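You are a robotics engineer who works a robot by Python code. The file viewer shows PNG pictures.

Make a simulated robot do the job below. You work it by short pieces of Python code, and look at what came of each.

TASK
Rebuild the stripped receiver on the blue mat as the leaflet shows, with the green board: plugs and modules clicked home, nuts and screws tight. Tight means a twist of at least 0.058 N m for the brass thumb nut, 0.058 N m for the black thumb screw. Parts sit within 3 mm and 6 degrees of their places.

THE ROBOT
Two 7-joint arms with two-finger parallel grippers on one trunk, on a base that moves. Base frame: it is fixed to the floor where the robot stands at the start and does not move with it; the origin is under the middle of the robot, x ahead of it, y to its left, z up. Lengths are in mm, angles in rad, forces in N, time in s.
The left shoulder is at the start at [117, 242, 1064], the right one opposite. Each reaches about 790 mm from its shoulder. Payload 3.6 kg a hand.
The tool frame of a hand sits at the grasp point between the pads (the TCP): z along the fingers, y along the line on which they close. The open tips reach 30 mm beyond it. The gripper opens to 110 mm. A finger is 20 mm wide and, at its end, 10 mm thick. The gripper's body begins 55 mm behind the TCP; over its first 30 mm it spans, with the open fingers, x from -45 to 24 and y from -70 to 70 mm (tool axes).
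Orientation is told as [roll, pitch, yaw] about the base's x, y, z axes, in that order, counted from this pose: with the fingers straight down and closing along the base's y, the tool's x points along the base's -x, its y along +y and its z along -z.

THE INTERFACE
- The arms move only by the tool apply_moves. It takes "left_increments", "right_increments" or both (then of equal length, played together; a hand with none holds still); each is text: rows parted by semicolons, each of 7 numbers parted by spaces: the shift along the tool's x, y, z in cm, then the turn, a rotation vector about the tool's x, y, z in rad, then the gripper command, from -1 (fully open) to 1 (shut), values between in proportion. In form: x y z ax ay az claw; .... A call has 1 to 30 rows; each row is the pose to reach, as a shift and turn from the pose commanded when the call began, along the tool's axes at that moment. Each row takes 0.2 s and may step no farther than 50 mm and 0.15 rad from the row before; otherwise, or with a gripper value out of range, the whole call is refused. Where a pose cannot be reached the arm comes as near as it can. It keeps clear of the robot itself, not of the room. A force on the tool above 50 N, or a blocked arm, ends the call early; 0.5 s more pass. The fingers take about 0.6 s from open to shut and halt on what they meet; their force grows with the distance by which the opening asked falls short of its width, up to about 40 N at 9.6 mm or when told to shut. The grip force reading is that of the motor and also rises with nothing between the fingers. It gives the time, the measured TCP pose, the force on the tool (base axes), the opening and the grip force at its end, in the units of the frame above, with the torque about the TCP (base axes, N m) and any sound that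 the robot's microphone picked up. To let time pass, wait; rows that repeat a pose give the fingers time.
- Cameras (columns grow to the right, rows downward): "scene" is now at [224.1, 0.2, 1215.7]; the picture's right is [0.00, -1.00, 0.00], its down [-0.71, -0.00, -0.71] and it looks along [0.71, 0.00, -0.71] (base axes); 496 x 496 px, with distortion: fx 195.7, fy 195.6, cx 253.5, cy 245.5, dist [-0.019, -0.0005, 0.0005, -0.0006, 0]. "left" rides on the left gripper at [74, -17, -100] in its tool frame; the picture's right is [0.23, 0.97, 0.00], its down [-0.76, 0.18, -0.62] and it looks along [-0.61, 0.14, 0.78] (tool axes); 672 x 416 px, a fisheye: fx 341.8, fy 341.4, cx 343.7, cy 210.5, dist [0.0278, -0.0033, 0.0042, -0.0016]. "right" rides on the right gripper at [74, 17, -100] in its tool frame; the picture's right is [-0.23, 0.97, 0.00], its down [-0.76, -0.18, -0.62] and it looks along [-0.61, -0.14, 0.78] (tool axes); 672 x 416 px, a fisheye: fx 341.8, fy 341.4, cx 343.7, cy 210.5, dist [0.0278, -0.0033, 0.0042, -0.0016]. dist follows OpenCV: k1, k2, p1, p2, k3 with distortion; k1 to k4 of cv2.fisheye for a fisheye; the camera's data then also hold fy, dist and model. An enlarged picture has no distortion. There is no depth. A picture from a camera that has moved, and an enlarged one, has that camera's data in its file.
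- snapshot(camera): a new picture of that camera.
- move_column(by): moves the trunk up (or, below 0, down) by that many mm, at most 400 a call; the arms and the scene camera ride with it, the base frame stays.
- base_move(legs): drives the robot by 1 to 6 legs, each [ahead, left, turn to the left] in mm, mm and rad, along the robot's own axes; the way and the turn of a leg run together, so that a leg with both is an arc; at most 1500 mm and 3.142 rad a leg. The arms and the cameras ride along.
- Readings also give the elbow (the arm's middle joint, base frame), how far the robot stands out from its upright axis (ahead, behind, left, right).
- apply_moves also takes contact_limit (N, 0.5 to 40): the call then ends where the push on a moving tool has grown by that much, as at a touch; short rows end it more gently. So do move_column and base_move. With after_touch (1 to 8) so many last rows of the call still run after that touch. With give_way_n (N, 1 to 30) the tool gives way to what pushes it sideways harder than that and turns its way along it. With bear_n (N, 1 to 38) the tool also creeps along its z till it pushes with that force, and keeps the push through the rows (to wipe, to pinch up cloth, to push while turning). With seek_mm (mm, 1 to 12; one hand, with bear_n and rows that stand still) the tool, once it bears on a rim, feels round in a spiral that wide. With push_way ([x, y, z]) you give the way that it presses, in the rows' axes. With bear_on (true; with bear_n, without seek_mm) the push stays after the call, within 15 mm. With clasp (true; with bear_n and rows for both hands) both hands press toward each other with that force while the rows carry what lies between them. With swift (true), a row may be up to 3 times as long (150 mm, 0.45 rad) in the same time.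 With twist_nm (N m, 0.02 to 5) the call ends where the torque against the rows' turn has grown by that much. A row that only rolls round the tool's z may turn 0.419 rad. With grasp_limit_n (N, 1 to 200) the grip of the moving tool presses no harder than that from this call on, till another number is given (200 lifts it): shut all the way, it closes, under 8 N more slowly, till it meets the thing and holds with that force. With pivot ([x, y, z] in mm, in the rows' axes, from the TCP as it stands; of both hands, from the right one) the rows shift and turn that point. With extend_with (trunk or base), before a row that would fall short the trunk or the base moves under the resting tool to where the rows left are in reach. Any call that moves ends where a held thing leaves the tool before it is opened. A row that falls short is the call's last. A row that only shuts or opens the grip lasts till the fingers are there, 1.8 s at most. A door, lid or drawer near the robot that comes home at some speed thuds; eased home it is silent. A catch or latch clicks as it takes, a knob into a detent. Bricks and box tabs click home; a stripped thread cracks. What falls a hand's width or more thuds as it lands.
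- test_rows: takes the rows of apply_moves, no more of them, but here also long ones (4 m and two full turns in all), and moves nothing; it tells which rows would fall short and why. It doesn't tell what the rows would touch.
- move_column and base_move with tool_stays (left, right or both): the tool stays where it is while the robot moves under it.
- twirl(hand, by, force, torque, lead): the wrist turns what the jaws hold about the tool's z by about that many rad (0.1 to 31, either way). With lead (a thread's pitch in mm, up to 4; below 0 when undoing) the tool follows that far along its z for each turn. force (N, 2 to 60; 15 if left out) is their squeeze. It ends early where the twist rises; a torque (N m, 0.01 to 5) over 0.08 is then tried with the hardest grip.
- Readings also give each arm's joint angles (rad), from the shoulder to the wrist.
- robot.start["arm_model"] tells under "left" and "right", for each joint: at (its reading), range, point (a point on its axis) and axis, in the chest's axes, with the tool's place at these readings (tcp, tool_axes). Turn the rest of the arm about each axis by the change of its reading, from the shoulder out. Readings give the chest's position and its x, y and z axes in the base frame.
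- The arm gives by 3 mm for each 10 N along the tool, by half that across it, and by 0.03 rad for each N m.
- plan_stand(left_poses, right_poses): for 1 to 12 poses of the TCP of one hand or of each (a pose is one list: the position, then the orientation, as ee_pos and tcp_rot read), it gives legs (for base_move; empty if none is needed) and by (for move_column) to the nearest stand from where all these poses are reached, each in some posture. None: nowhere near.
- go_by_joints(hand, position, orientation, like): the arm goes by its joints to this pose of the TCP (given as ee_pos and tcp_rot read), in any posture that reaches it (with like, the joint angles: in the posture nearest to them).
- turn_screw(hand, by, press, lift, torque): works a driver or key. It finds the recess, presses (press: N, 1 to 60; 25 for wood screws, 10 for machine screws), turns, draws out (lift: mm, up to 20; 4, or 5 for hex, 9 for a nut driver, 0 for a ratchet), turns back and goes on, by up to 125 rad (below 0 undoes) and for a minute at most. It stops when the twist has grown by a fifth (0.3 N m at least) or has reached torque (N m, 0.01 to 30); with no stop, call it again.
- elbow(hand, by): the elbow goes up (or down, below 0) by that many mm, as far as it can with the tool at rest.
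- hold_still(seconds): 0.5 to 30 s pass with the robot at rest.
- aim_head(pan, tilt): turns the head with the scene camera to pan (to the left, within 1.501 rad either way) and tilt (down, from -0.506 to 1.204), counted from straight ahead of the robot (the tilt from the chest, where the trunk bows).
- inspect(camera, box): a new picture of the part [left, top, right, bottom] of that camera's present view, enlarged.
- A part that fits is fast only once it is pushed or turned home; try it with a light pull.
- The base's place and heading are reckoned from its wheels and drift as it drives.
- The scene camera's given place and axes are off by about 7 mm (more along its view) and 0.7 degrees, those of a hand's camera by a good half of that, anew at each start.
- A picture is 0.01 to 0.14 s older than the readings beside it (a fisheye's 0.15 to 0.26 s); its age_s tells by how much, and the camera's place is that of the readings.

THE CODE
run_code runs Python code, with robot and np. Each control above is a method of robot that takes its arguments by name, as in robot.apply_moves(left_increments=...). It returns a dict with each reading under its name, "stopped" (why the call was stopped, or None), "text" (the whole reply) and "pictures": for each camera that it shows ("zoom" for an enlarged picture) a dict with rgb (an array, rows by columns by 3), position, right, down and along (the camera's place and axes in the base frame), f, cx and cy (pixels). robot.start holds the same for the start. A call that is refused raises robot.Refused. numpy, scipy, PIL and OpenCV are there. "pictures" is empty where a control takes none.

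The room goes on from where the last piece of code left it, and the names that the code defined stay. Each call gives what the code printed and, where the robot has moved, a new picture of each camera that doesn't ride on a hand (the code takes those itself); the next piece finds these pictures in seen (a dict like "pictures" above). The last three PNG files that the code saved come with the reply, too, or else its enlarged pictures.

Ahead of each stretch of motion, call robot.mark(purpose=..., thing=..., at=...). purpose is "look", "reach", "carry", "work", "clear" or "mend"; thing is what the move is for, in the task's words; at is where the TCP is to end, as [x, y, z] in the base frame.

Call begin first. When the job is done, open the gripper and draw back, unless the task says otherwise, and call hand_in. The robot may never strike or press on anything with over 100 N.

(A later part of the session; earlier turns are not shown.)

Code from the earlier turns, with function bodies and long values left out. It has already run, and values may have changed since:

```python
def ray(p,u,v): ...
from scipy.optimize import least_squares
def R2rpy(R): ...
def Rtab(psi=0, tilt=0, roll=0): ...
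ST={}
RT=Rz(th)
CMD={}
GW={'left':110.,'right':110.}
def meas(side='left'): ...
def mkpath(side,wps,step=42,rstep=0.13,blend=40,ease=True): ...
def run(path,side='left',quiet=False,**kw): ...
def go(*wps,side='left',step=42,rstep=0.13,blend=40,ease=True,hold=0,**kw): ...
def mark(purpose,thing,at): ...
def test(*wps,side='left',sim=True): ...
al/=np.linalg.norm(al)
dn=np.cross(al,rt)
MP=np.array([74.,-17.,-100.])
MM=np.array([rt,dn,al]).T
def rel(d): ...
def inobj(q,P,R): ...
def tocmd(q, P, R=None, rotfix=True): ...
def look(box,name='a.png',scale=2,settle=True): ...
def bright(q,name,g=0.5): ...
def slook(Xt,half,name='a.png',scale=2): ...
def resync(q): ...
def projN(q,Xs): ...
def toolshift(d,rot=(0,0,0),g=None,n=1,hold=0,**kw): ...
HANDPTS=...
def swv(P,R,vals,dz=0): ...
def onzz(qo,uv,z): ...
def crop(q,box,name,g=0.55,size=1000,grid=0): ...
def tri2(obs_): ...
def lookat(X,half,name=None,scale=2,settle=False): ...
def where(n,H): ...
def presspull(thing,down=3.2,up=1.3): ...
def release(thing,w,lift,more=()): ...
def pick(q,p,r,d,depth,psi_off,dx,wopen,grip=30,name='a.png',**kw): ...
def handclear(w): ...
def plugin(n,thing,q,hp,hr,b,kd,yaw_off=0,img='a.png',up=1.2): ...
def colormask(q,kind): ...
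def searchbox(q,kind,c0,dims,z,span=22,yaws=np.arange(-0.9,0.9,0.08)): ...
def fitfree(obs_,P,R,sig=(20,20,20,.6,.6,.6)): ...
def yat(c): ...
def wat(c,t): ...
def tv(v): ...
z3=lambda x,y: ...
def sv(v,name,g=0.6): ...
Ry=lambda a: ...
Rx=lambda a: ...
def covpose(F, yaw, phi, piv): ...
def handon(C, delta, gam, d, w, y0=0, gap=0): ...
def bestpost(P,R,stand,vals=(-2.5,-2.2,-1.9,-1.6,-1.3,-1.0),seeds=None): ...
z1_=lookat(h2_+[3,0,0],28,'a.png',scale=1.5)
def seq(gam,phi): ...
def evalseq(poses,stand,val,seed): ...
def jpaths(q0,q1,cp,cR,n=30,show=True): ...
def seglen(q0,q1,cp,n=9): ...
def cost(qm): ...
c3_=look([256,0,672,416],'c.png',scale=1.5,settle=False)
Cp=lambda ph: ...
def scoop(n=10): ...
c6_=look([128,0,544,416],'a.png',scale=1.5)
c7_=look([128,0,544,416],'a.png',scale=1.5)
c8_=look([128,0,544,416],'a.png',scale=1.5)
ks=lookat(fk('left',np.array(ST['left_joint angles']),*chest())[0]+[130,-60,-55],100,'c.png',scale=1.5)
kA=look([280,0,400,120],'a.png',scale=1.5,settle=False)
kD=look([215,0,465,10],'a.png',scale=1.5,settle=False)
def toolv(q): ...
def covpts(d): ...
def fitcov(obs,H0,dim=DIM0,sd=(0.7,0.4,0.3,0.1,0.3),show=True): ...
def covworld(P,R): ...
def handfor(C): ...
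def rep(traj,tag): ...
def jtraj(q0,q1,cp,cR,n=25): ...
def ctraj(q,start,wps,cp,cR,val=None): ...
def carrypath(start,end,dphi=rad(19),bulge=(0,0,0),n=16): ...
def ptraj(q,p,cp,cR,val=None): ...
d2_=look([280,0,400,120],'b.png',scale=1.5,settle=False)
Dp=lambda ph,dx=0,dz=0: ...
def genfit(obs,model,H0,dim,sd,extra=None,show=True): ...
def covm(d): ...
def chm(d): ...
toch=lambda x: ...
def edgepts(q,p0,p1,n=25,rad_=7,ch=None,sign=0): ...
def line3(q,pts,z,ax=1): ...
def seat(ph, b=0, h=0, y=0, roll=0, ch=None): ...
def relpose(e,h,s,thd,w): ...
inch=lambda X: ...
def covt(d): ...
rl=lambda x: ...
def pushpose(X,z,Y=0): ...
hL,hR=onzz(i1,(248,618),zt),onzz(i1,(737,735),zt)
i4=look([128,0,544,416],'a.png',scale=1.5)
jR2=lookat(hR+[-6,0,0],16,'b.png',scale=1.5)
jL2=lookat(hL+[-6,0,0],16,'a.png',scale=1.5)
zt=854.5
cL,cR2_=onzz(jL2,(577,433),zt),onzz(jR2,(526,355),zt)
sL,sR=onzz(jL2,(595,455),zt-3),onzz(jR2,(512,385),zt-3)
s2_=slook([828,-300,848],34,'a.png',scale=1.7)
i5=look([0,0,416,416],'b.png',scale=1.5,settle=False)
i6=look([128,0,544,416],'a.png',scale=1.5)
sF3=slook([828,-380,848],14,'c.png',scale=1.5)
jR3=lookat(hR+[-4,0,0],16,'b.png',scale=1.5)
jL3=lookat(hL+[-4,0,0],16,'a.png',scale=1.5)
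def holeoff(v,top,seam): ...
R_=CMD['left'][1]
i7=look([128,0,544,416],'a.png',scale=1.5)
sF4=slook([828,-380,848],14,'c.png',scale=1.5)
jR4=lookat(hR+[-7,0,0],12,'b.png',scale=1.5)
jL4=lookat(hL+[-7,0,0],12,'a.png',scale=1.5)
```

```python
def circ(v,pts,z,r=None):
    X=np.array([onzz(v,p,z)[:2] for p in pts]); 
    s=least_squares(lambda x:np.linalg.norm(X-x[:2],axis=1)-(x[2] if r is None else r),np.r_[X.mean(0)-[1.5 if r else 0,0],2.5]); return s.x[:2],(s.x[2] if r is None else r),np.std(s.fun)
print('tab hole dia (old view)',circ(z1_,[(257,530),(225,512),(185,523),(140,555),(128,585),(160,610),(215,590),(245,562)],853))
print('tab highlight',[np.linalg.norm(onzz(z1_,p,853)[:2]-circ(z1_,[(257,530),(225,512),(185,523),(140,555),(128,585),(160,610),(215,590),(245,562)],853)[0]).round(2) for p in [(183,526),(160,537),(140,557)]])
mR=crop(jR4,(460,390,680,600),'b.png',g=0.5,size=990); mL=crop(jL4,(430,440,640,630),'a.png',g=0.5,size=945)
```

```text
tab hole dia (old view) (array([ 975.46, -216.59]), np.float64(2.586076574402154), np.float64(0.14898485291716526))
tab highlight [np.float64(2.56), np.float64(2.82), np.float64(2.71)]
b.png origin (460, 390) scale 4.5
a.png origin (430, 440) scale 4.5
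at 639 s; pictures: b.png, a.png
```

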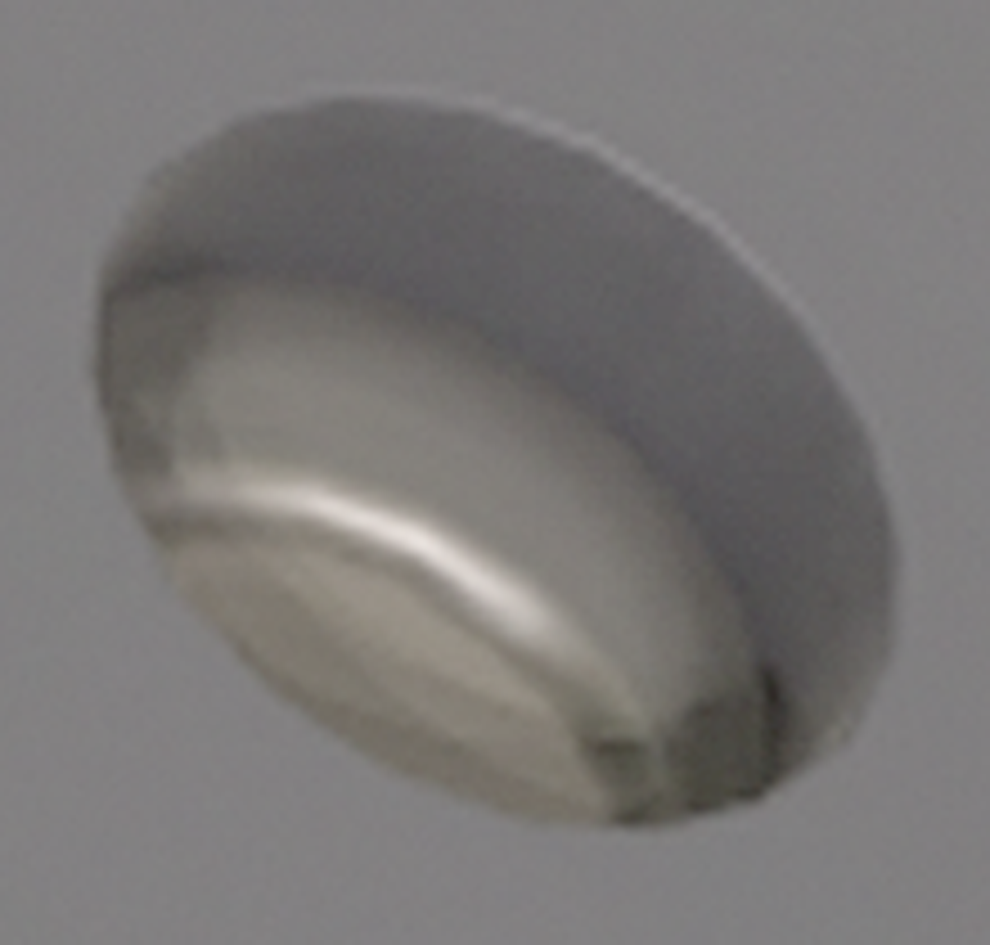

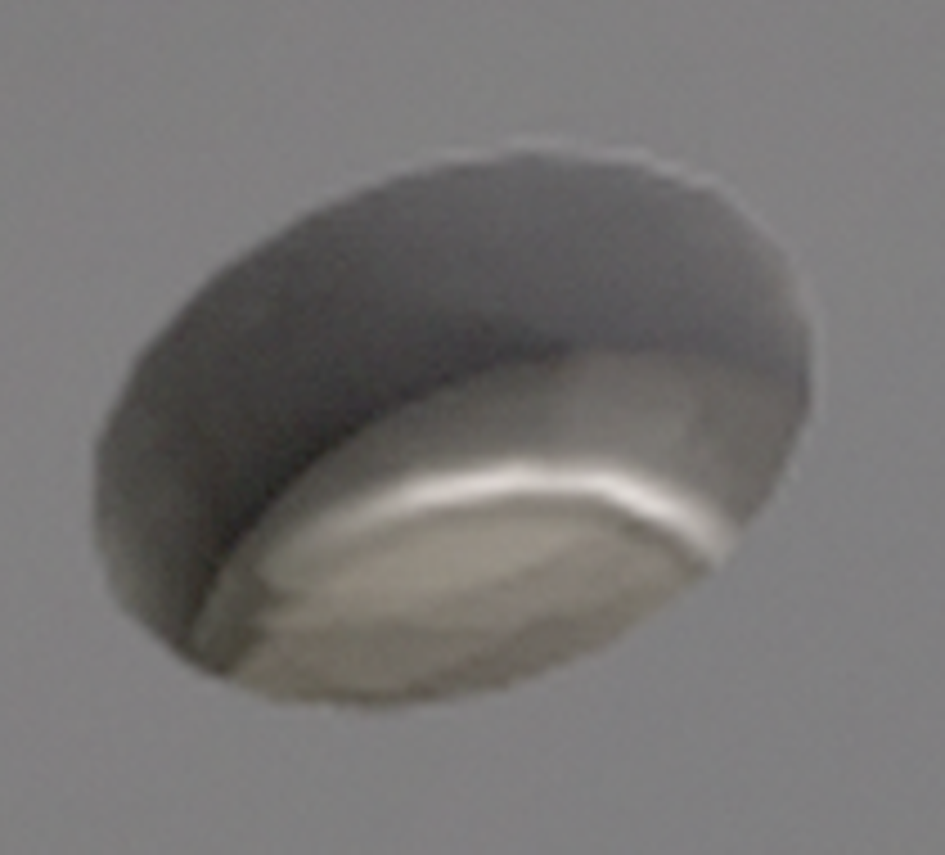

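```python
zt=855.3
for nm,v,mm,top,bot,tab in (('R',jR4,mR,[(370,97),(600,155),(800,330),(895,570),(830,760),(640,828),(420,785),(220,630),(97,370),(170,175)],[(130,280),(280,270),(450,315),(600,425),(720,570),(775,690)],[(175,498),(300,495),(420,545),(520,615),(630,740)]),
 ('L',jL4,mL,[(545,150),(720,195),(810,370),(750,525),(590,650),(390,712),(200,665),(95,490),(180,310),(360,190)],[(790,365),(630,345),(480,375),(340,445),(230,550),(190,640)],[(715,540),(610,485),(500,478),(400,500),(300,550)])):
    c,rr,e=circ(v,[mm(*p) for p in top],zt); cb,_,eb=circ(v,[mm(*p) for p in bot],zt-3,rr)
    for rt in (2.4,2.6):
        ct,_,et=circ(v,[mm(*p) for p in tab],zt-3.1,rt); print(nm,'cover hole',c.round(2),'r %.2f'%rr,'bottom rim off',(cb-c).round(2),'tab(r=%.1f) off'%rt,(ct-cb).round(2),'rms',round(e,2),round(eb,2),round(et,2))
```

```text
R cover hole [ 972.74 -336.61] r 2.98 bottom rim off [ 0.15 -0.03] tab(r=2.4) off [-1.38  0.32] rms 0.03 0.06 0.04
R cover hole [ 972.74 -336.61] r 2.98 bottom rim off [ 0.15 -0.03] tab(r=2.6) off [-1.59  0.4 ] rms 0.03 0.06 0.03
L cover hole [ 974.33 -216.81] r 2.99 bottom rim off [0.16 0.05] tab(r=2.4) off [-0.89  0.33] rms 0.03 0.06 0.02
L cover hole [ 974.33 -216.81] r 2.99 bottom rim off [0.16 0.05] tab(r=2.6) off [-1.11  0.27] rms 0.03 0.06 0.01
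at 639 s; pictures: none, as the robot has not moved
```

```python
r=toolshift([0,0,0],n=1,hold=3,bear_n=4)
i8=look([128,0,544,416],None,scale=1.5); print(RT.T@np.array(ST['left_mean force']),i8['pose'][0]-i7['pose'][0])
sF5=slook([828,-380,848],14,'c.png',scale=1.5); bright(sF5,'c.png',0.55)
jR5=lookat([971.5,-336.5,855],12,None,scale=1.5); jL5=lookat([973.3,-216.7,855],12,None,scale=1.5)
def hcrop(v,X,name): c=projN(v,np.array(X,float)).round().astype(int); return crop(v,(c[0]-130,c[1]-130,c[0]+130,c[1]+130),name,g=0.5,size=910)
mR=hcrop(jR5,[971.5,-336.5,855.3],'b.png'); mL=hcrop(jL5,[973.3,-216.7,855.3],'a.png')
```

```text
t 640.3 stop: None | P [984.8, -276.4, 885.6] rpy [-0.003, -0.107, -0.013] F [0.9, 0.3, 4.7] M [-0.01, 0.04, 0.02] w 0.0 gf 31.3
   q [1.04, 1.62, -1.74, 1.26, 2.04, -0.9, 1.0] elbow [ 777. -150. 1259.] cmd [ 984.8 -276.4  885.6]
Traceback (most recent call last):
  File "code291", line 2, in <module>
    i8=look([128,0,544,416],None,scale=1.5); print(RT.T@np.array(ST['left_mean force']),i8['pose'][0]-i7['pose'][0])
  File "code50", line 8, in look
    raw=V(z,scale,True); q=tabview(raw,'left')
                           ~~~~~~~^^^^^^^^^^^^
  File "code40", line 17, in tabview
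    if cam=='left': q['pose']=campose(raw); q['tool']=corr(toolview(raw),CAL['left'])
                                                      ~~~~^^^^^^^^^^^^^^^^^^^^^^^^^^^
  File "code19", line 46, in corr
    q=dict(q); M=np.array([q['right'],q['down'],q['along']],float).T
                 ~~~~~~~~^^^^^^^^^^^^^^^^^^^^^^^^^^^^^^^^^^^^^^^^^
ValueError: setting an array element with a sequence. The requested array has an inhomogeneous shape after 1 dimensions. The detected shape was (3,) + inhomogeneous part.
at 641 s; pictures: scene, 945_zoom.png
```

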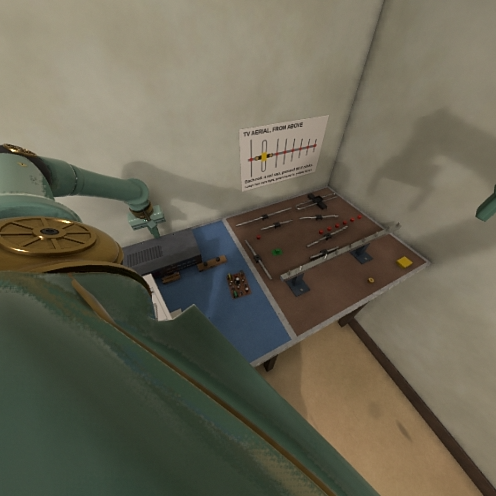

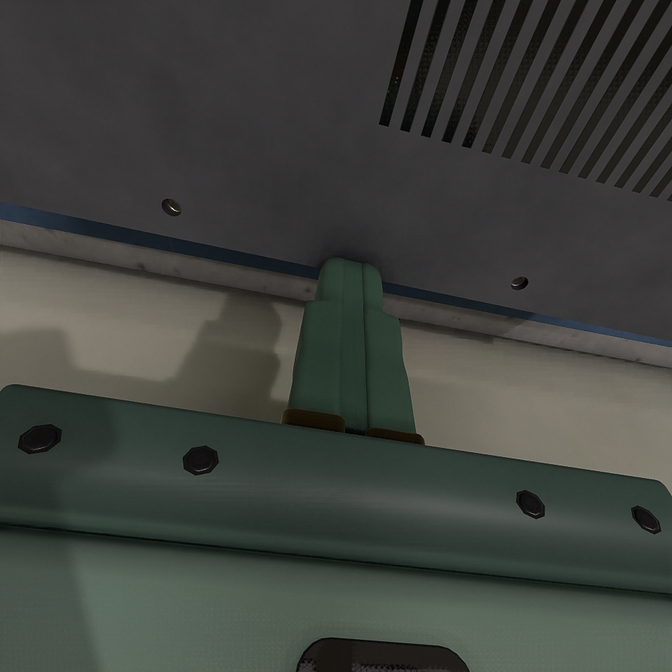

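```python
print(MM.round(4),dn,al,MP)
rt=MM[:,0].copy(); print('restored',rt,np.cross(dn,al))
i8=look([128,0,544,416],None,scale=1.5,settle=False); print(RT.T@np.array(ST['left_mean force']),i8['pose'][0]-i7['pose'][0])
sF5=slook([828,-380,848],14,'c.png',scale=1.5); bright(sF5,'c.png',0.55)
jR5=lookat([971.5,-336.5,855],12,None,scale=1.5); jL5=lookat([973.3,-216.7,855],12,None,scale=1.5)
def hcrop(v,X,name): c=projN(v,np.array(X,float)).round().astype(int); return crop(v,(int(c[0]-130),int(c[1]-130),int(c[0]+130),int(c[1]+130)),name,g=0.5,size=910)
mR=hcrop(jR5,[971.5,-336.5,855.3],'b.png'); mL=hcrop(jL5,[973.3,-216.7,855.3],'a.png')
```

```text
[[ 0.23 -0.76 -0.61]
 [ 0.97  0.18  0.14]
 [ 0.   -0.62  0.78]] [-0.76  0.18 -0.62] [-0.61  0.14  0.78] [  74.  -17. -100.]
restored [0.23 0.97 0.  ] [0.23 0.97 0.  ]
[1.25 0.48 5.41] [-1.42  1.15  1.06]
b.png origin (435, 353) scale 3.5
a.png origin (456, 373) scale 3.5
at 641 s; pictures: c.png, b.png, a.png
```

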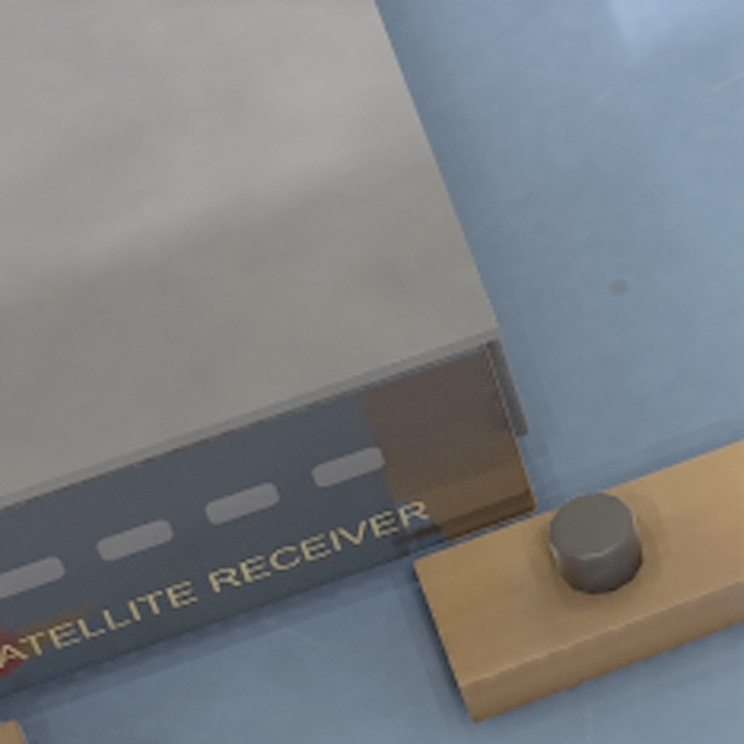

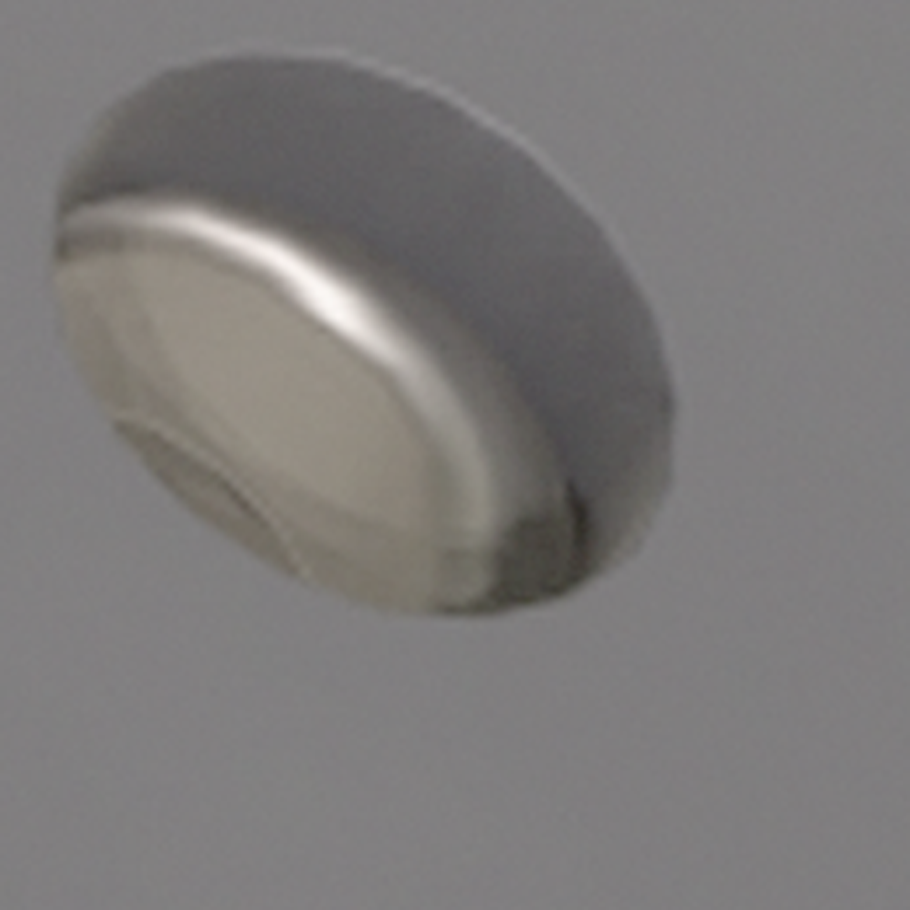

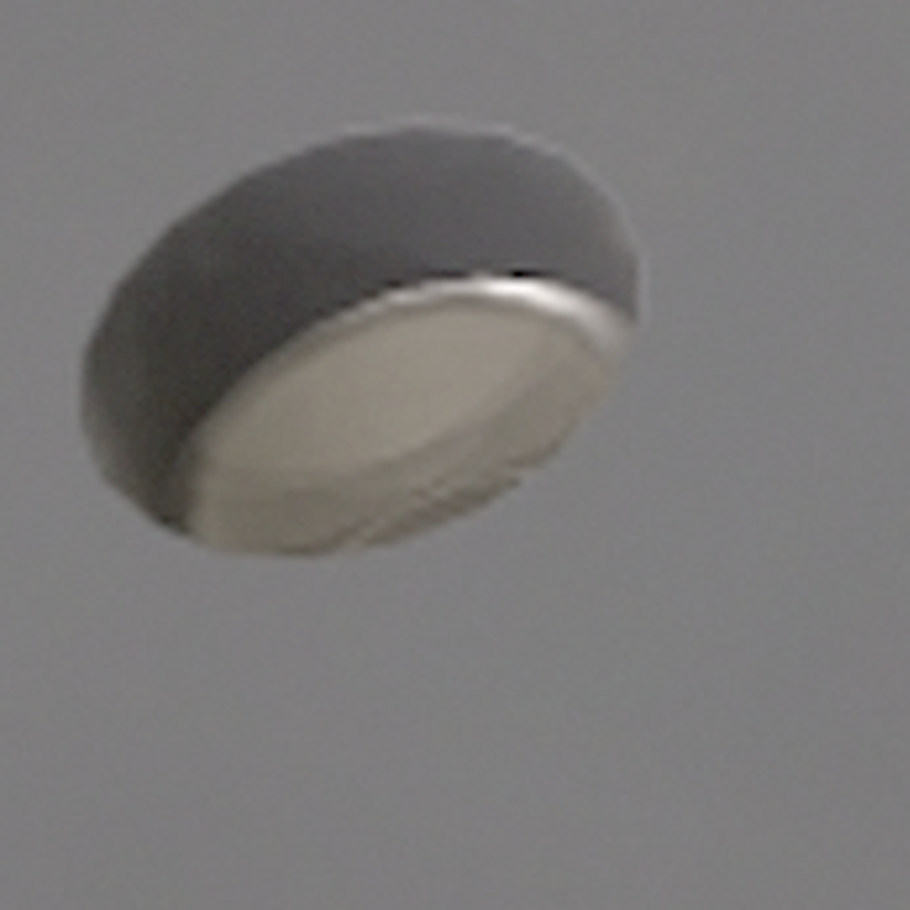

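```python
obs_=[(d2_,(220,392)),(c6_,(66,678)),(c7_,(239,697)),(c8_,(299,707)),(c3_,(487,634)),(kD,(153,87))]
print('poster corner',tri2(obs_),tri2(obs_[1:]),tri2([obs_[0],obs_[1]]))
print('table edge far corner',[onzz(v_,p_,800.2).round(1).tolist() for v_,p_ in ((d2_,(177,65)),(c7_,(294,647)),(c8_,(331,654)),(c3_,(531,588)),(ks,(128,321)))])
print('table edge near',[onzz(v_,p_,800.2).round(1).tolist() for v_,p_ in ((d2_,(512,378)),(kA,(272,435)),(kA,(5,70)))])
sS=slook([800,-432,820],22,'a.png',scale=1.5); bright(sS,'a.png',0.6)
sH=slook([985,-276,960],30,'b.png',scale=1.7); bright(sH,'b.png',0.7)
```

```text
poster corner (array([1051.1 , -688.21,  909.37]), [2.02, 2.06, 3.12, 2.43, 2.63, 3.9]) (array([1059.08, -724.66,  906.84]), [1.79, 2.84, 0.81, 3.35, 1.94]) (array([1052.67, -688.27,  907.89]), [0.12, 0.12])
table edge far corner [[1049.1, -1215.4, 800.2], [1041.0, -1195.5, 800.2], [1049.4, -1228.2, 800.2], [1039.1, -1162.9, 800.2], [1054.4, -1278.0, 800.2]]
table edge near [[1048.6, -716.3, 800.2], [1049.0, -405.0, 800.2], [1050.9, -915.6, 800.2]]
at 641 s; pictures: a.png, b.png
```

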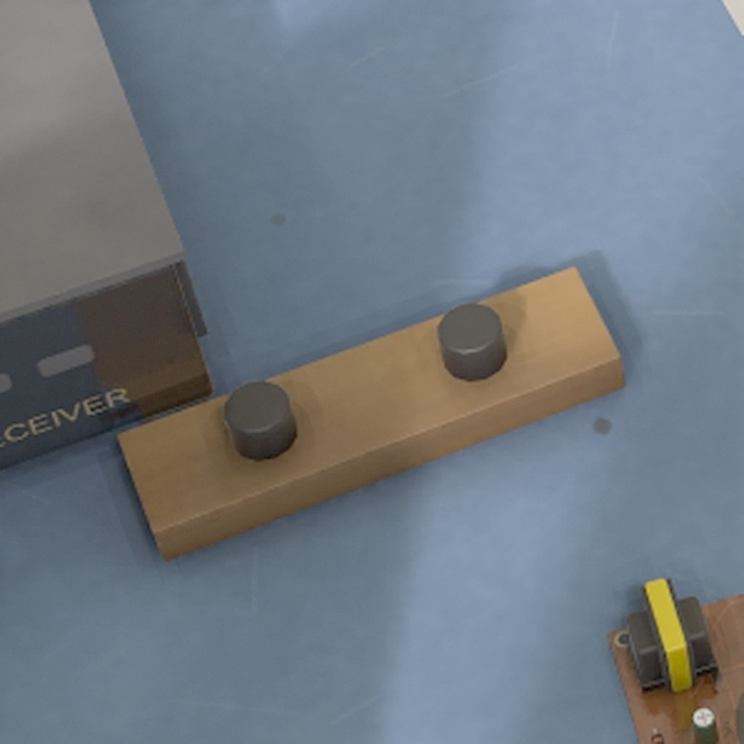

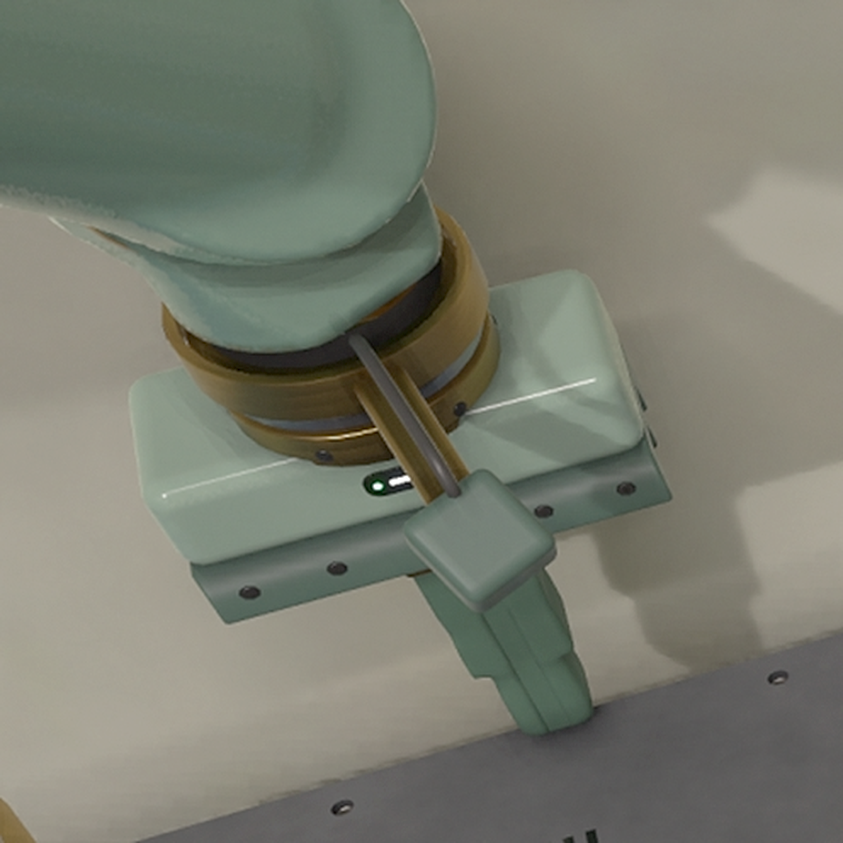

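```python
Pt,Rt=i8['pose']; vH=inobj(sH,Pt,Rt)
print('tip check',onzz(vH,(550,731),30))
for z in (-95,-100,-105): print(z,[onzz(vH,p_,z)[:2].round(0).tolist() for p_ in [(597,378),(163,497),(578,270),(135,382),(145,500),(612,372)]])
print('bottom front corners',onzz(vH,(671,495),-55),onzz(vH,(230,623),-55))
S1,S2=onzz(sS,(258,406),822),onzz(sS,(470,329),822); print('screws',S1,S2,'panel corner',onzz(sS,(212,392),801),'hole R by scene',onzz(sH,(778,677),855),onzz(sH,(342,807),855))
```

```text
tip check [10.31  3.64 30.  ]
-95 [[15.0, -50.0], [17.0, 53.0], [-27.0, -52.0], [-27.0, 55.0], [16.0, 57.0], [15.0, -54.0]]
-100 [[21.0, -50.0], [22.0, 51.0], [-21.0, -53.0], [-21.0, 54.0], [22.0, 55.0], [20.0, -54.0]]
-105 [[27.0, -51.0], [28.0, 49.0], [-15.0, -54.0], [-15.0, 52.0], [28.0, 53.0], [26.0, -55.0]]
bottom front corners [ 20.93 -54.7  -55.  ] [ 22.55  54.98 -55.  ]
screws [ 800.26 -410.46  822.  ] [ 799.9  -460.19  822.  ] panel corner [ 825.64 -403.16  801.  ] hole R by scene [ 972.48 -334.94  855.  ] [ 974.48 -214.49  855.  ]
at 641 s; pictures: none, as the robot has not moved
```

```python
resync(i8); GW['left']=0
SH=np.array([799.3,-412.3,868.])
W=[(rel([0.8,0,4]),),(rel([0,0,26]),),([815,-400,912],Rtab(0),26),(SH+[0,0,22],),(SH,)]
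test(*W); swv(SH,Rtab(0),[-2.3,-2.0,-1.7,-1.4]); print(handclear(W))
p=mkpath('left',W,blend=15); print([x[0].round(0).tolist() for x in p])
```

```text
test: every row is in reach
 sim: err 0.0 q [1.03, 1.5, -1.63, 1.84, 1.6, -1.09, 1.93] elbow [ 786. -184. 1236.] d 411 leaflet clearance 177
   -2.3 [1.65, 1.47, -2.3, 1.84, 1.61, -1.02, 1.93] [ 789. -195. 1249.] 180 
   -2.0 [1.38, 1.49, -2.0, 1.84, 1.61, -1.05, 1.93] [ 787. -189. 1242.] 178 
   -1.7 [1.09, 1.49, -1.7, 1.84, 1.6, -1.08, 1.93] [ 786. -185. 1237.] 177 
   -1.4 [0.81, 1.49, -1.4, 1.84, 1.6, -1.11, 1.93] [ 785. -182. 1232.] 176 
157
[[985.0, -276.0, 906.0], [954.0, -298.0, 912.0], [922.0, -322.0, 912.0], [889.0, -346.0, 912.0], [857.0, -370.0, 912.0], [824.0, -393.0, 912.0], [800.0, -412.0, 888.0], [799.0, -412.0, 868.0]]
at 641 s; pictures: scene
```

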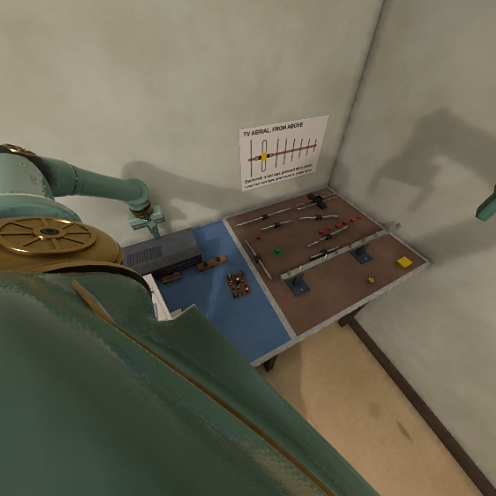

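```python
P0,R0_=CMD['left']
p=[(P0+[0.7,0,3.5],R0_,0),(P0+[0.7,0,14],R0_,0)]
CMD['left']=p[-1][:2]; p+=mkpath('left',[(P0+[-8,-5,27],),([815,-400,912],Rtab(0),26),(SH+[0,0,22],),(SH,)],blend=15,step=38); CMD['left']=(P0,R0_)
mark('reach','black thumb screw',[799.3,-412.3,844])
r=run(p)
n1_=look([270,80,420,230],'a.png',scale=1.5); bright(n1_,'a.png',0.6); resync(n1_)
n2_=look([128,0,544,416],'b.png',scale=1.5,settle=False); bright(n2_,'b.png',0.6); print(n1_['pose'][0],n1_['meas'][0])
```

```text
t 643.4 stop: None | P [798.9, -412.7, 864.1] rpy [0.008, 0.003, -0.002] F [1.0, -0.5, -0.2] M [0.01, 0.02, 0.01] w 25.9 gf 0.0
   q [0.95, 1.49, -1.55, 1.83, 1.6, -1.1, 1.93] elbow [ 785. -185. 1229.] cmd [ 799.3 -412.3  868. ]
[ 798.49 -411.95  864.64] [ 798.8  -412.73  864.5 ]
at 644 s; pictures: scene, a.png, b.png
```

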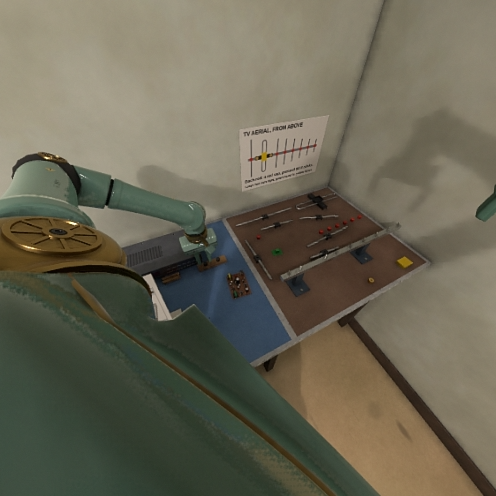

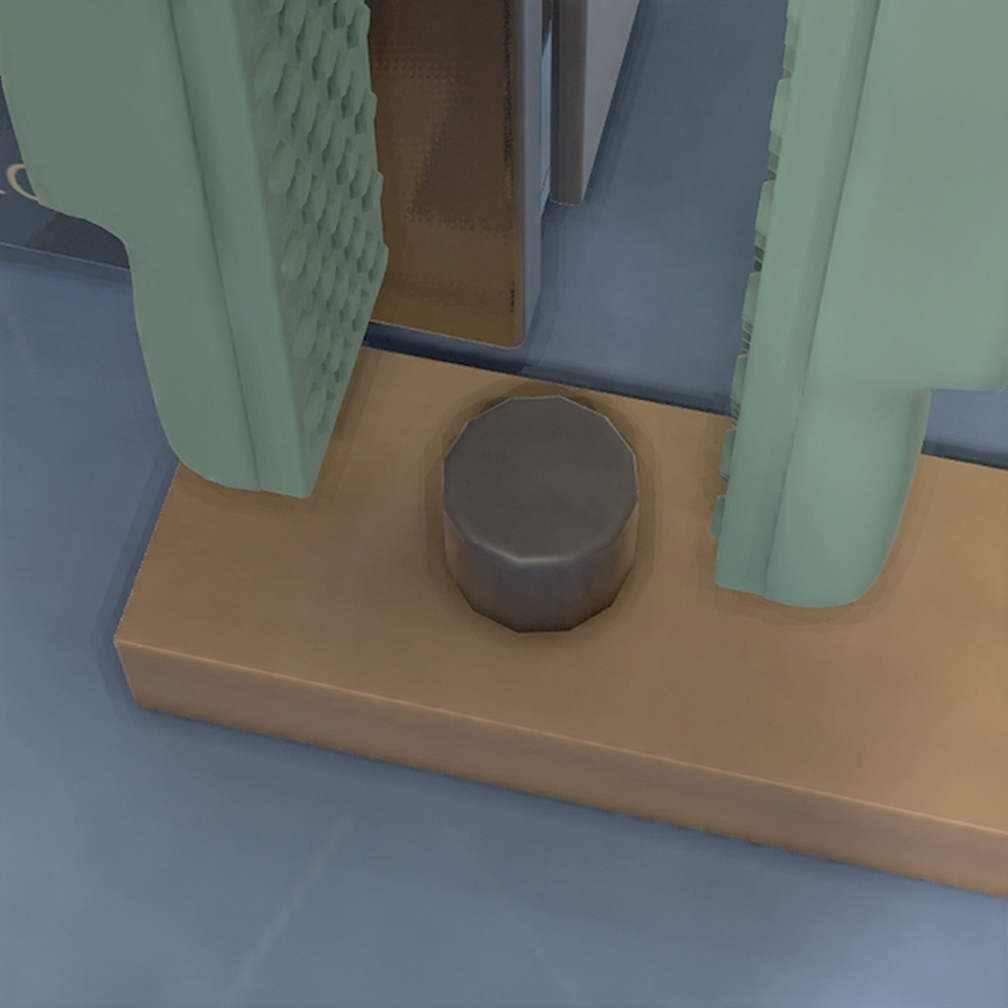

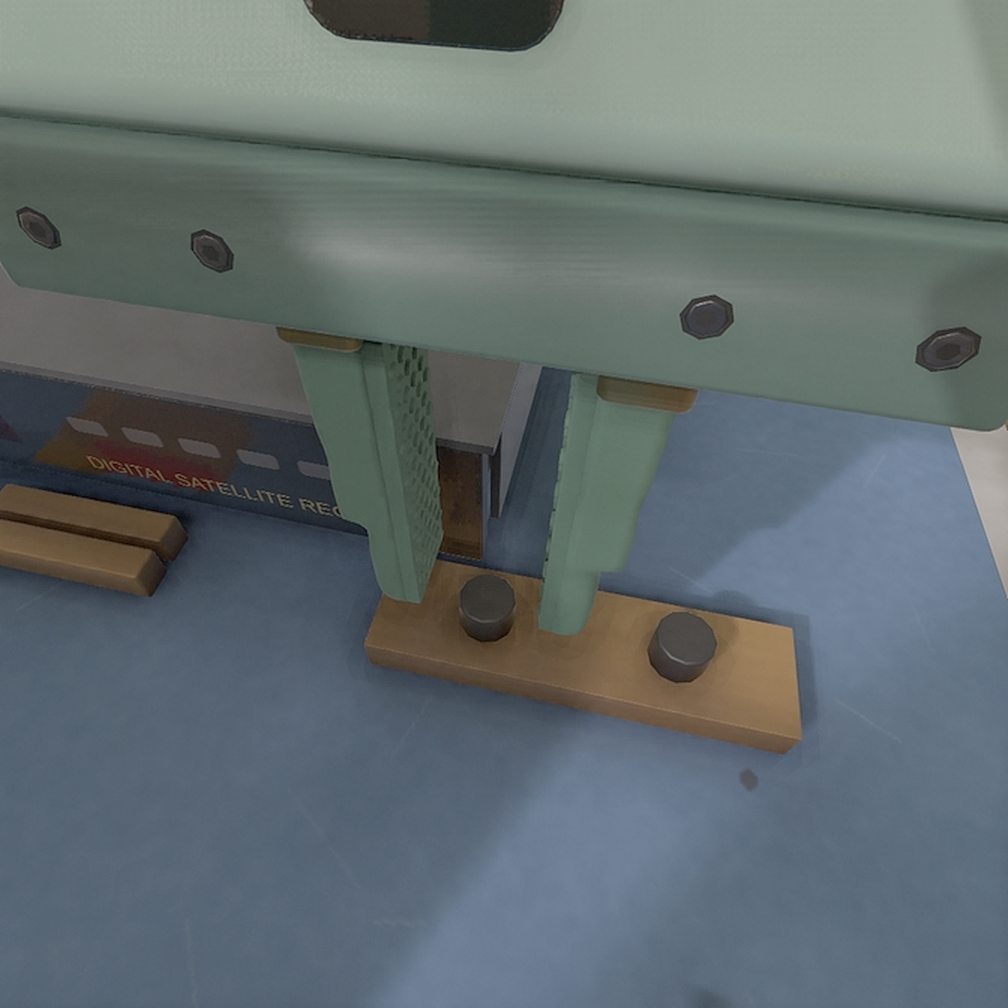

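```python
def vheight(v,bot,top,zb):
    b=onzz(v,bot,zb); o,d=ray(v,*top); t_=((b-o)[:2]@d[:2])/(d[:2]@d[:2]); return b,o+d*t_
print('block',vheight(n1_,(140,707),(116,638),800.7),vheight(n2_,(786,751),(801,737),800.7))
TOP=[(513,398),(563,396),(607,418),(636,458),(638,502),(615,541),(568,561),(518,560),(470,540),(445,498),(445,455),(470,417)]
BOT=[(449,570),(474,611),(517,631),(565,630),(608,608),(633,567)]
for zb in (811,812,813):
    cb_,rb,e=circ(n1_,BOT,zb)
    best=min(((np.linalg.norm(circ(n1_,TOP,z)[0]-cb_),z) for z in np.arange(818,828,0.1))); ct_,rr_,e2=circ(n1_,TOP,best[1]); print(zb,'bottom',cb_.round(2),round(rb,2),'top z',round(best[1],1),ct_.round(2),round(rr_,2),round(best[0],2))
```

```text
block (array([ 785.03, -381.96,  800.7 ]), array([ 785.  , -381.92,  813.28])) (array([ 785.88, -491.96,  800.7 ]), array([ 786.08, -491.76,  810.84]))
811 bottom [ 800.78 -411.26] 7.49 top z 821.8 [ 800.81 -411.29] 7.36 0.04
812 bottom [ 800.27 -411.37] 7.45 top z 822.8 [ 800.26 -411.41] 7.31 0.04
813 bottom [ 799.75 -411.48] 7.4 top z 823.7 [ 799.76 -411.51] 7.26 0.03
at 644 s; pictures: none, as the robot has not moved
```

```python
G,RG=tocmd(n1_,np.array([800.0,-411.45,844.6]),Rtab(0)); print(G,CMD['left'][0])
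mark('reach','black thumb screw',G)
go((G+[0,0,11],RG,22),(G,),step=12,blend=3,quiet=True)
r=go((None,None,0),grasp_limit_n=20,ease=False,hold=1)
n3_=look([290,100,400,210],'a.png',scale=1.5); bright(n3_,'a.png',0.6); print(n3_['pose'][0],ST['left_mean force'])
mark('carry','black thumb screw',[971.5,-336,897])
r=go((rel([0,0,10]),),(rel([0,0,24]),),step=8,blend=2)
n4_=look([290,100,400,210],'b.png',scale=1.5); bright(n4_,'b.png',0.6)
s4_=slook(meas()[0]-[0,0,36],9,'c.png',scale=1.5); bright(s4_,'c.png',0.6)
```

```text
[ 800.16 -411.84  844.53] [ 798.65 -412.34  864.57]
t 645.8 stop: None | P [800.1, -411.1, 845.2] rpy [0.002, 0.001, 0.005] F [-0.1, -0.7, 0.2] M [0.01, -0.0, -0.01] w 13.5 gf 17.3
   q [0.92, 1.45, -1.57, 1.78, 1.56, -1.04, 1.92] elbow [ 783. -190. 1225.] cmd [ 800.2 -411.8  844.5]
[ 800.11 -410.99  846.44] [0.49, 0.01, 0.25]
t 647.4 stop: None | P [800.4, -412.6, 870.1] rpy [0.002, 0.001, 0.005] F [-0.2, -0.0, -0.2] M [0.02, 0.02, -0.01] w 13.5 gf 17.3
   q [0.94, 1.5, -1.54, 1.84, 1.6, -1.1, 1.94] elbow [ 788. -181. 1234.] cmd [ 800.2 -411.8  868.5]
at 648 s; pictures: scene, a.png, b.png, c.png
```

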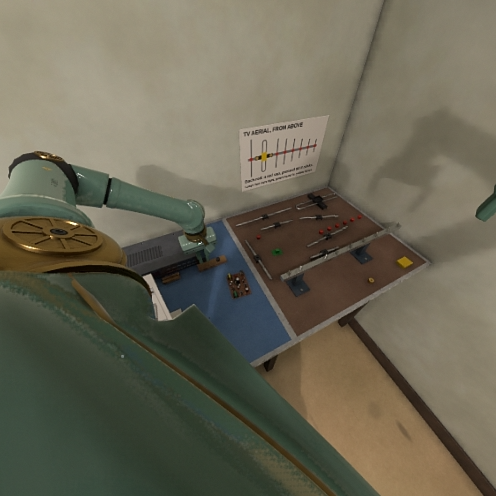

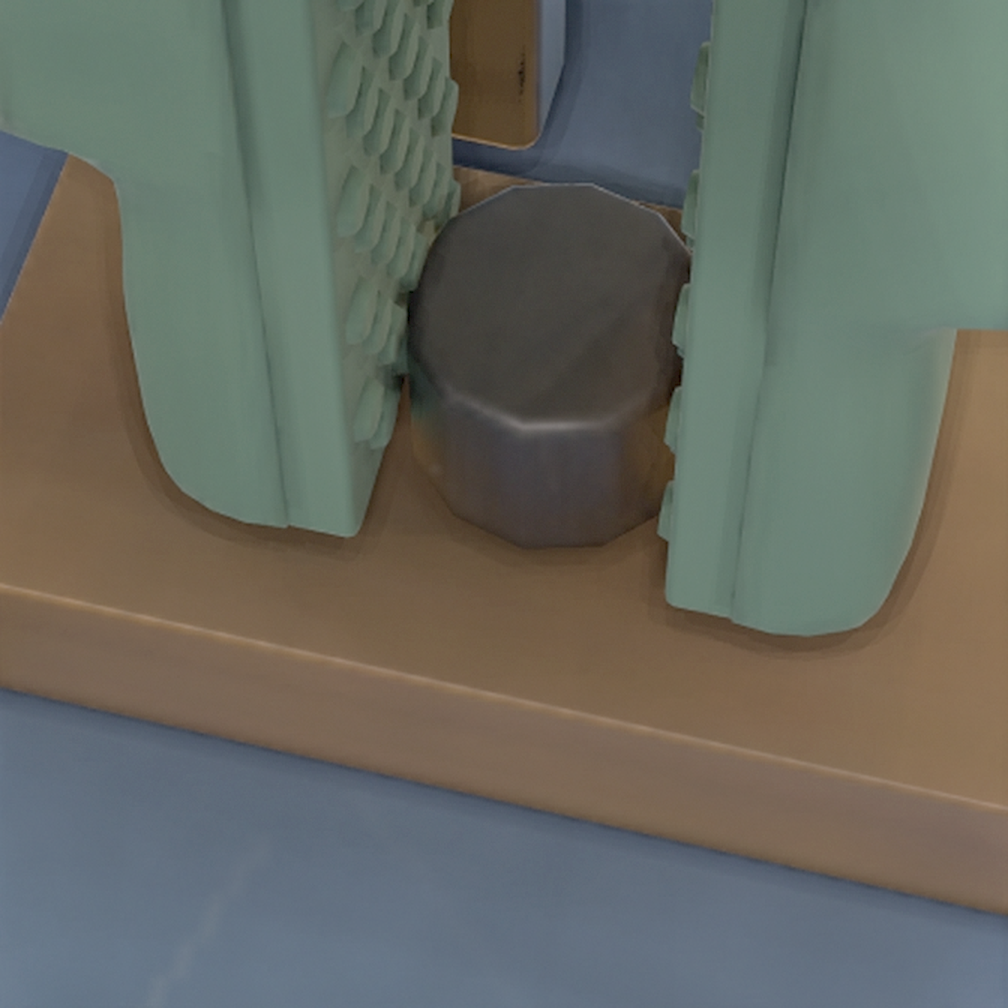

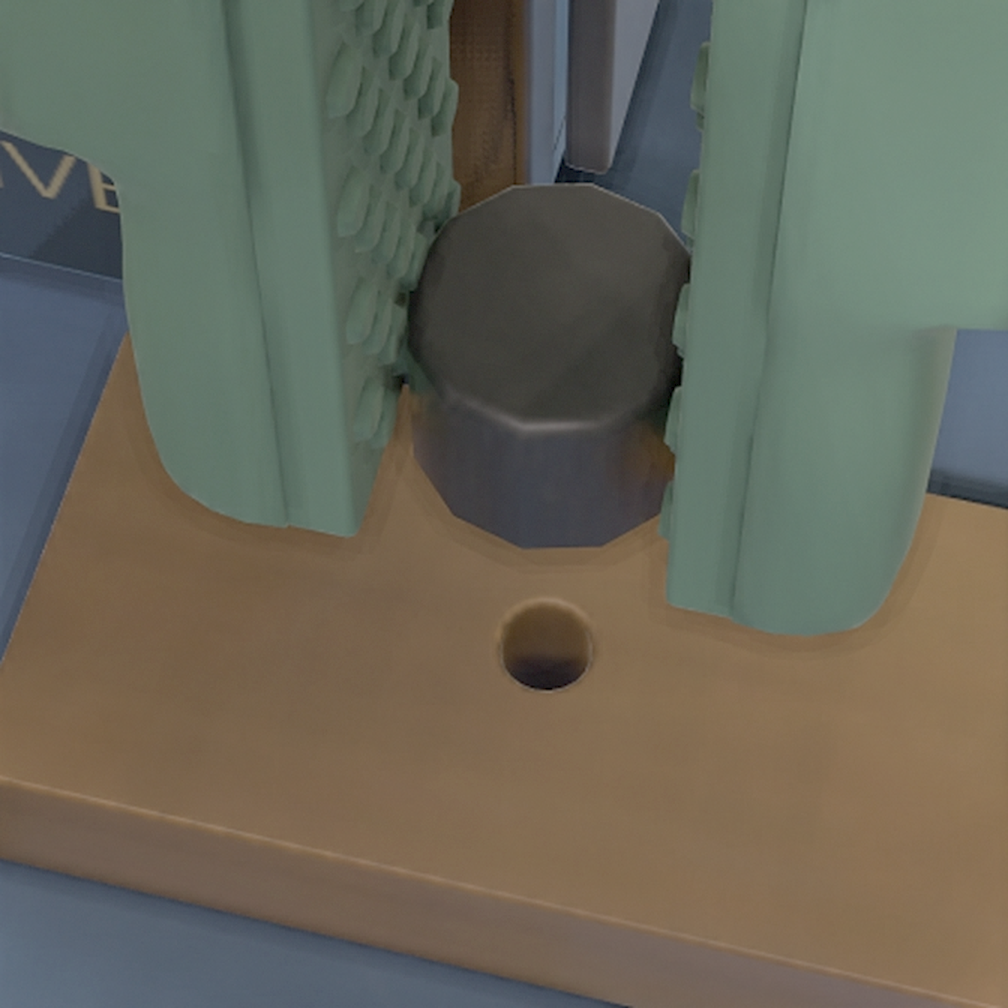

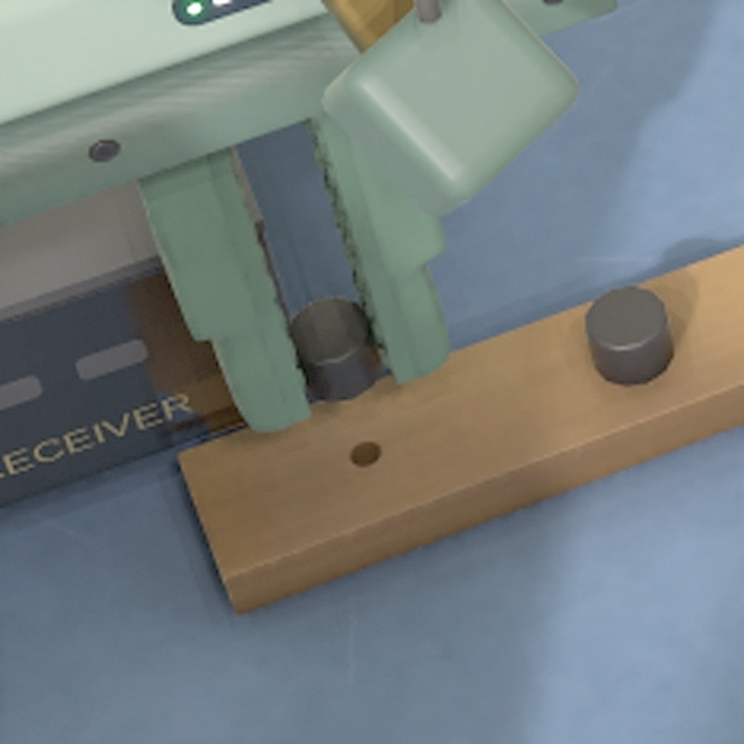

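```python
v4=toolv(n4_)
TOP=[(516,186),(592,184),(656,210),(617,421),(527,428),(452,398),(424,270),(456,215)]; BOT=[(414,450),(452,515),(522,547),(602,546),(660,516)]
for z in (20,21,22,23): c_,r_,e_=circ(v4,TOP,z); c2x,r2x,_=circ(v4,BOT,z+10.75); print(z,c_.round(2),round(r_,2),'bottom',c2x.round(2),round(r2x,2))
print('block hole',onzz(n4_,(545,644),812.5),'in tool',n4_['pose'][1].T@(onzz(n4_,(545,644),812.5)-n4_['pose'][0]),'dia',np.linalg.norm(onzz(n4_,(498,650),812.5)-onzz(n4_,(594,650),812.5)))
HR=np.array([971.6,-336.0,855.0]); HLf=np.array([973.3,-216.0,855.0])
Wc=[(rel([0,0,42]),Rtab(0.1)),([900,-368,918],Rtab(0.9)),(HR+[0,0,32+6.5+14],Rtab(1.62))]
test(*Wc); pc=mkpath('left',Wc,blend=15,rstep=0.145); print(len(pc),max((P+HANDPTS@R.T)[:,0].max() for P,R,g in pc))
print([ (ps,round(((HR+HANDPTS@Rtab(ps).T)[:,0].max()))) for ps in (2.0,1.8,1.65,1.2,-1.2,-2.0,-2.2,-2.4)])
```

```text
20 [ 0.83 -0.33] 7.04 bottom [ 0.92 -0.25] 7.34
21 [ 0.2 -0.2] 7.09 bottom [ 0.34 -0.13] 7.4
22 [-0.43 -0.07] 7.15 bottom [-0.24 -0.01] 7.45
23 [-1.07  0.06] 7.21 bottom [-0.82  0.11] 7.51
block hole [ 799.89 -411.66  812.5 ] in tool [ 0.38  0.29 56.56] dia 5.463293539021055
test: every row is in reach
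 sim: err 0.0 q [0.99, 1.55, -1.5, 1.23, 2.1, -1.19, 2.77] elbow [ 784. -173. 1246.] d 524 leaflet clearance 181
13 1032.7077963341715
[(2.0, 1043), (1.8, 1035), (1.65, 1033), (1.2, 1038), (-1.2, 1038), (-2.0, 1036), (-2.2, 1034), (-2.4, 1038)]
at 648 s; pictures: scene
```

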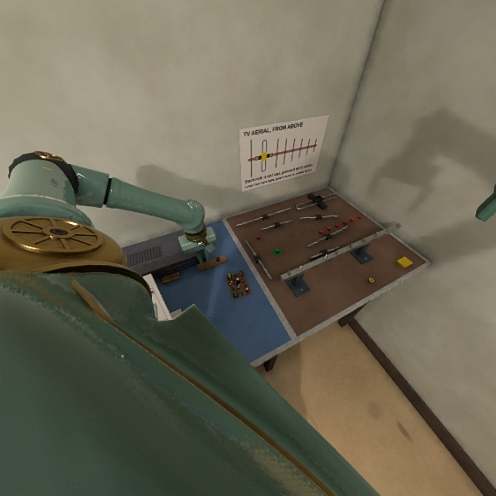

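```python
resync(n4_); SC=np.array([-0.35,-0.05,22.0])
Wc=[(rel([0,0,42]),Rtab(0.1)),([900,-368,916],Rtab(0.9)),(HR+[-8,-3,32.7+6.5+12],Rtab(1.58)),(HR+[0,0,32.7+6.5+8],Rtab(1.62))]
r=go(*Wc,blend=15,rstep=0.145)
o1_=look([290,70,410,190],'a.png',scale=1.5); bright(o1_,'a.png',0.55); resync(o1_)
o2_=look([128,0,544,416],'b.png',scale=1.5,settle=False); bright(o2_,'b.png',0.55); print(o1_['pose'][0],o1_['meas'][0],R2rpy(o1_['pose'][1]).round(4).tolist(),R2rpy(o1_['meas'][1]).round(4).tolist())
so=slook(meas()[0]-[0,0,38],9,'c.png',scale=1.5); bright(so,'c.png',0.6)
```

```text
t 650.9 stop: None | P [970.8, -336.9, 901.5] rpy [-0.003, -0.004, 1.615] F [0.6, 0.1, -0.2] M [0.03, 0.02, 0.01] w 13.5 gf 17.4
   q [0.92, 1.53, -1.44, 1.23, 2.09, -1.17, 2.77] elbow [ 783. -173. 1247.] cmd [ 971.6 -336.   902.2]
[ 970.32 -334.62  903.41] [ 971.06 -336.58  902.2 ] [-0.0004, 0.0025, 1.6147] [-0.001, 0.004, 1.614]
at 651 s; pictures: scene, a.png, b.png, c.png
```

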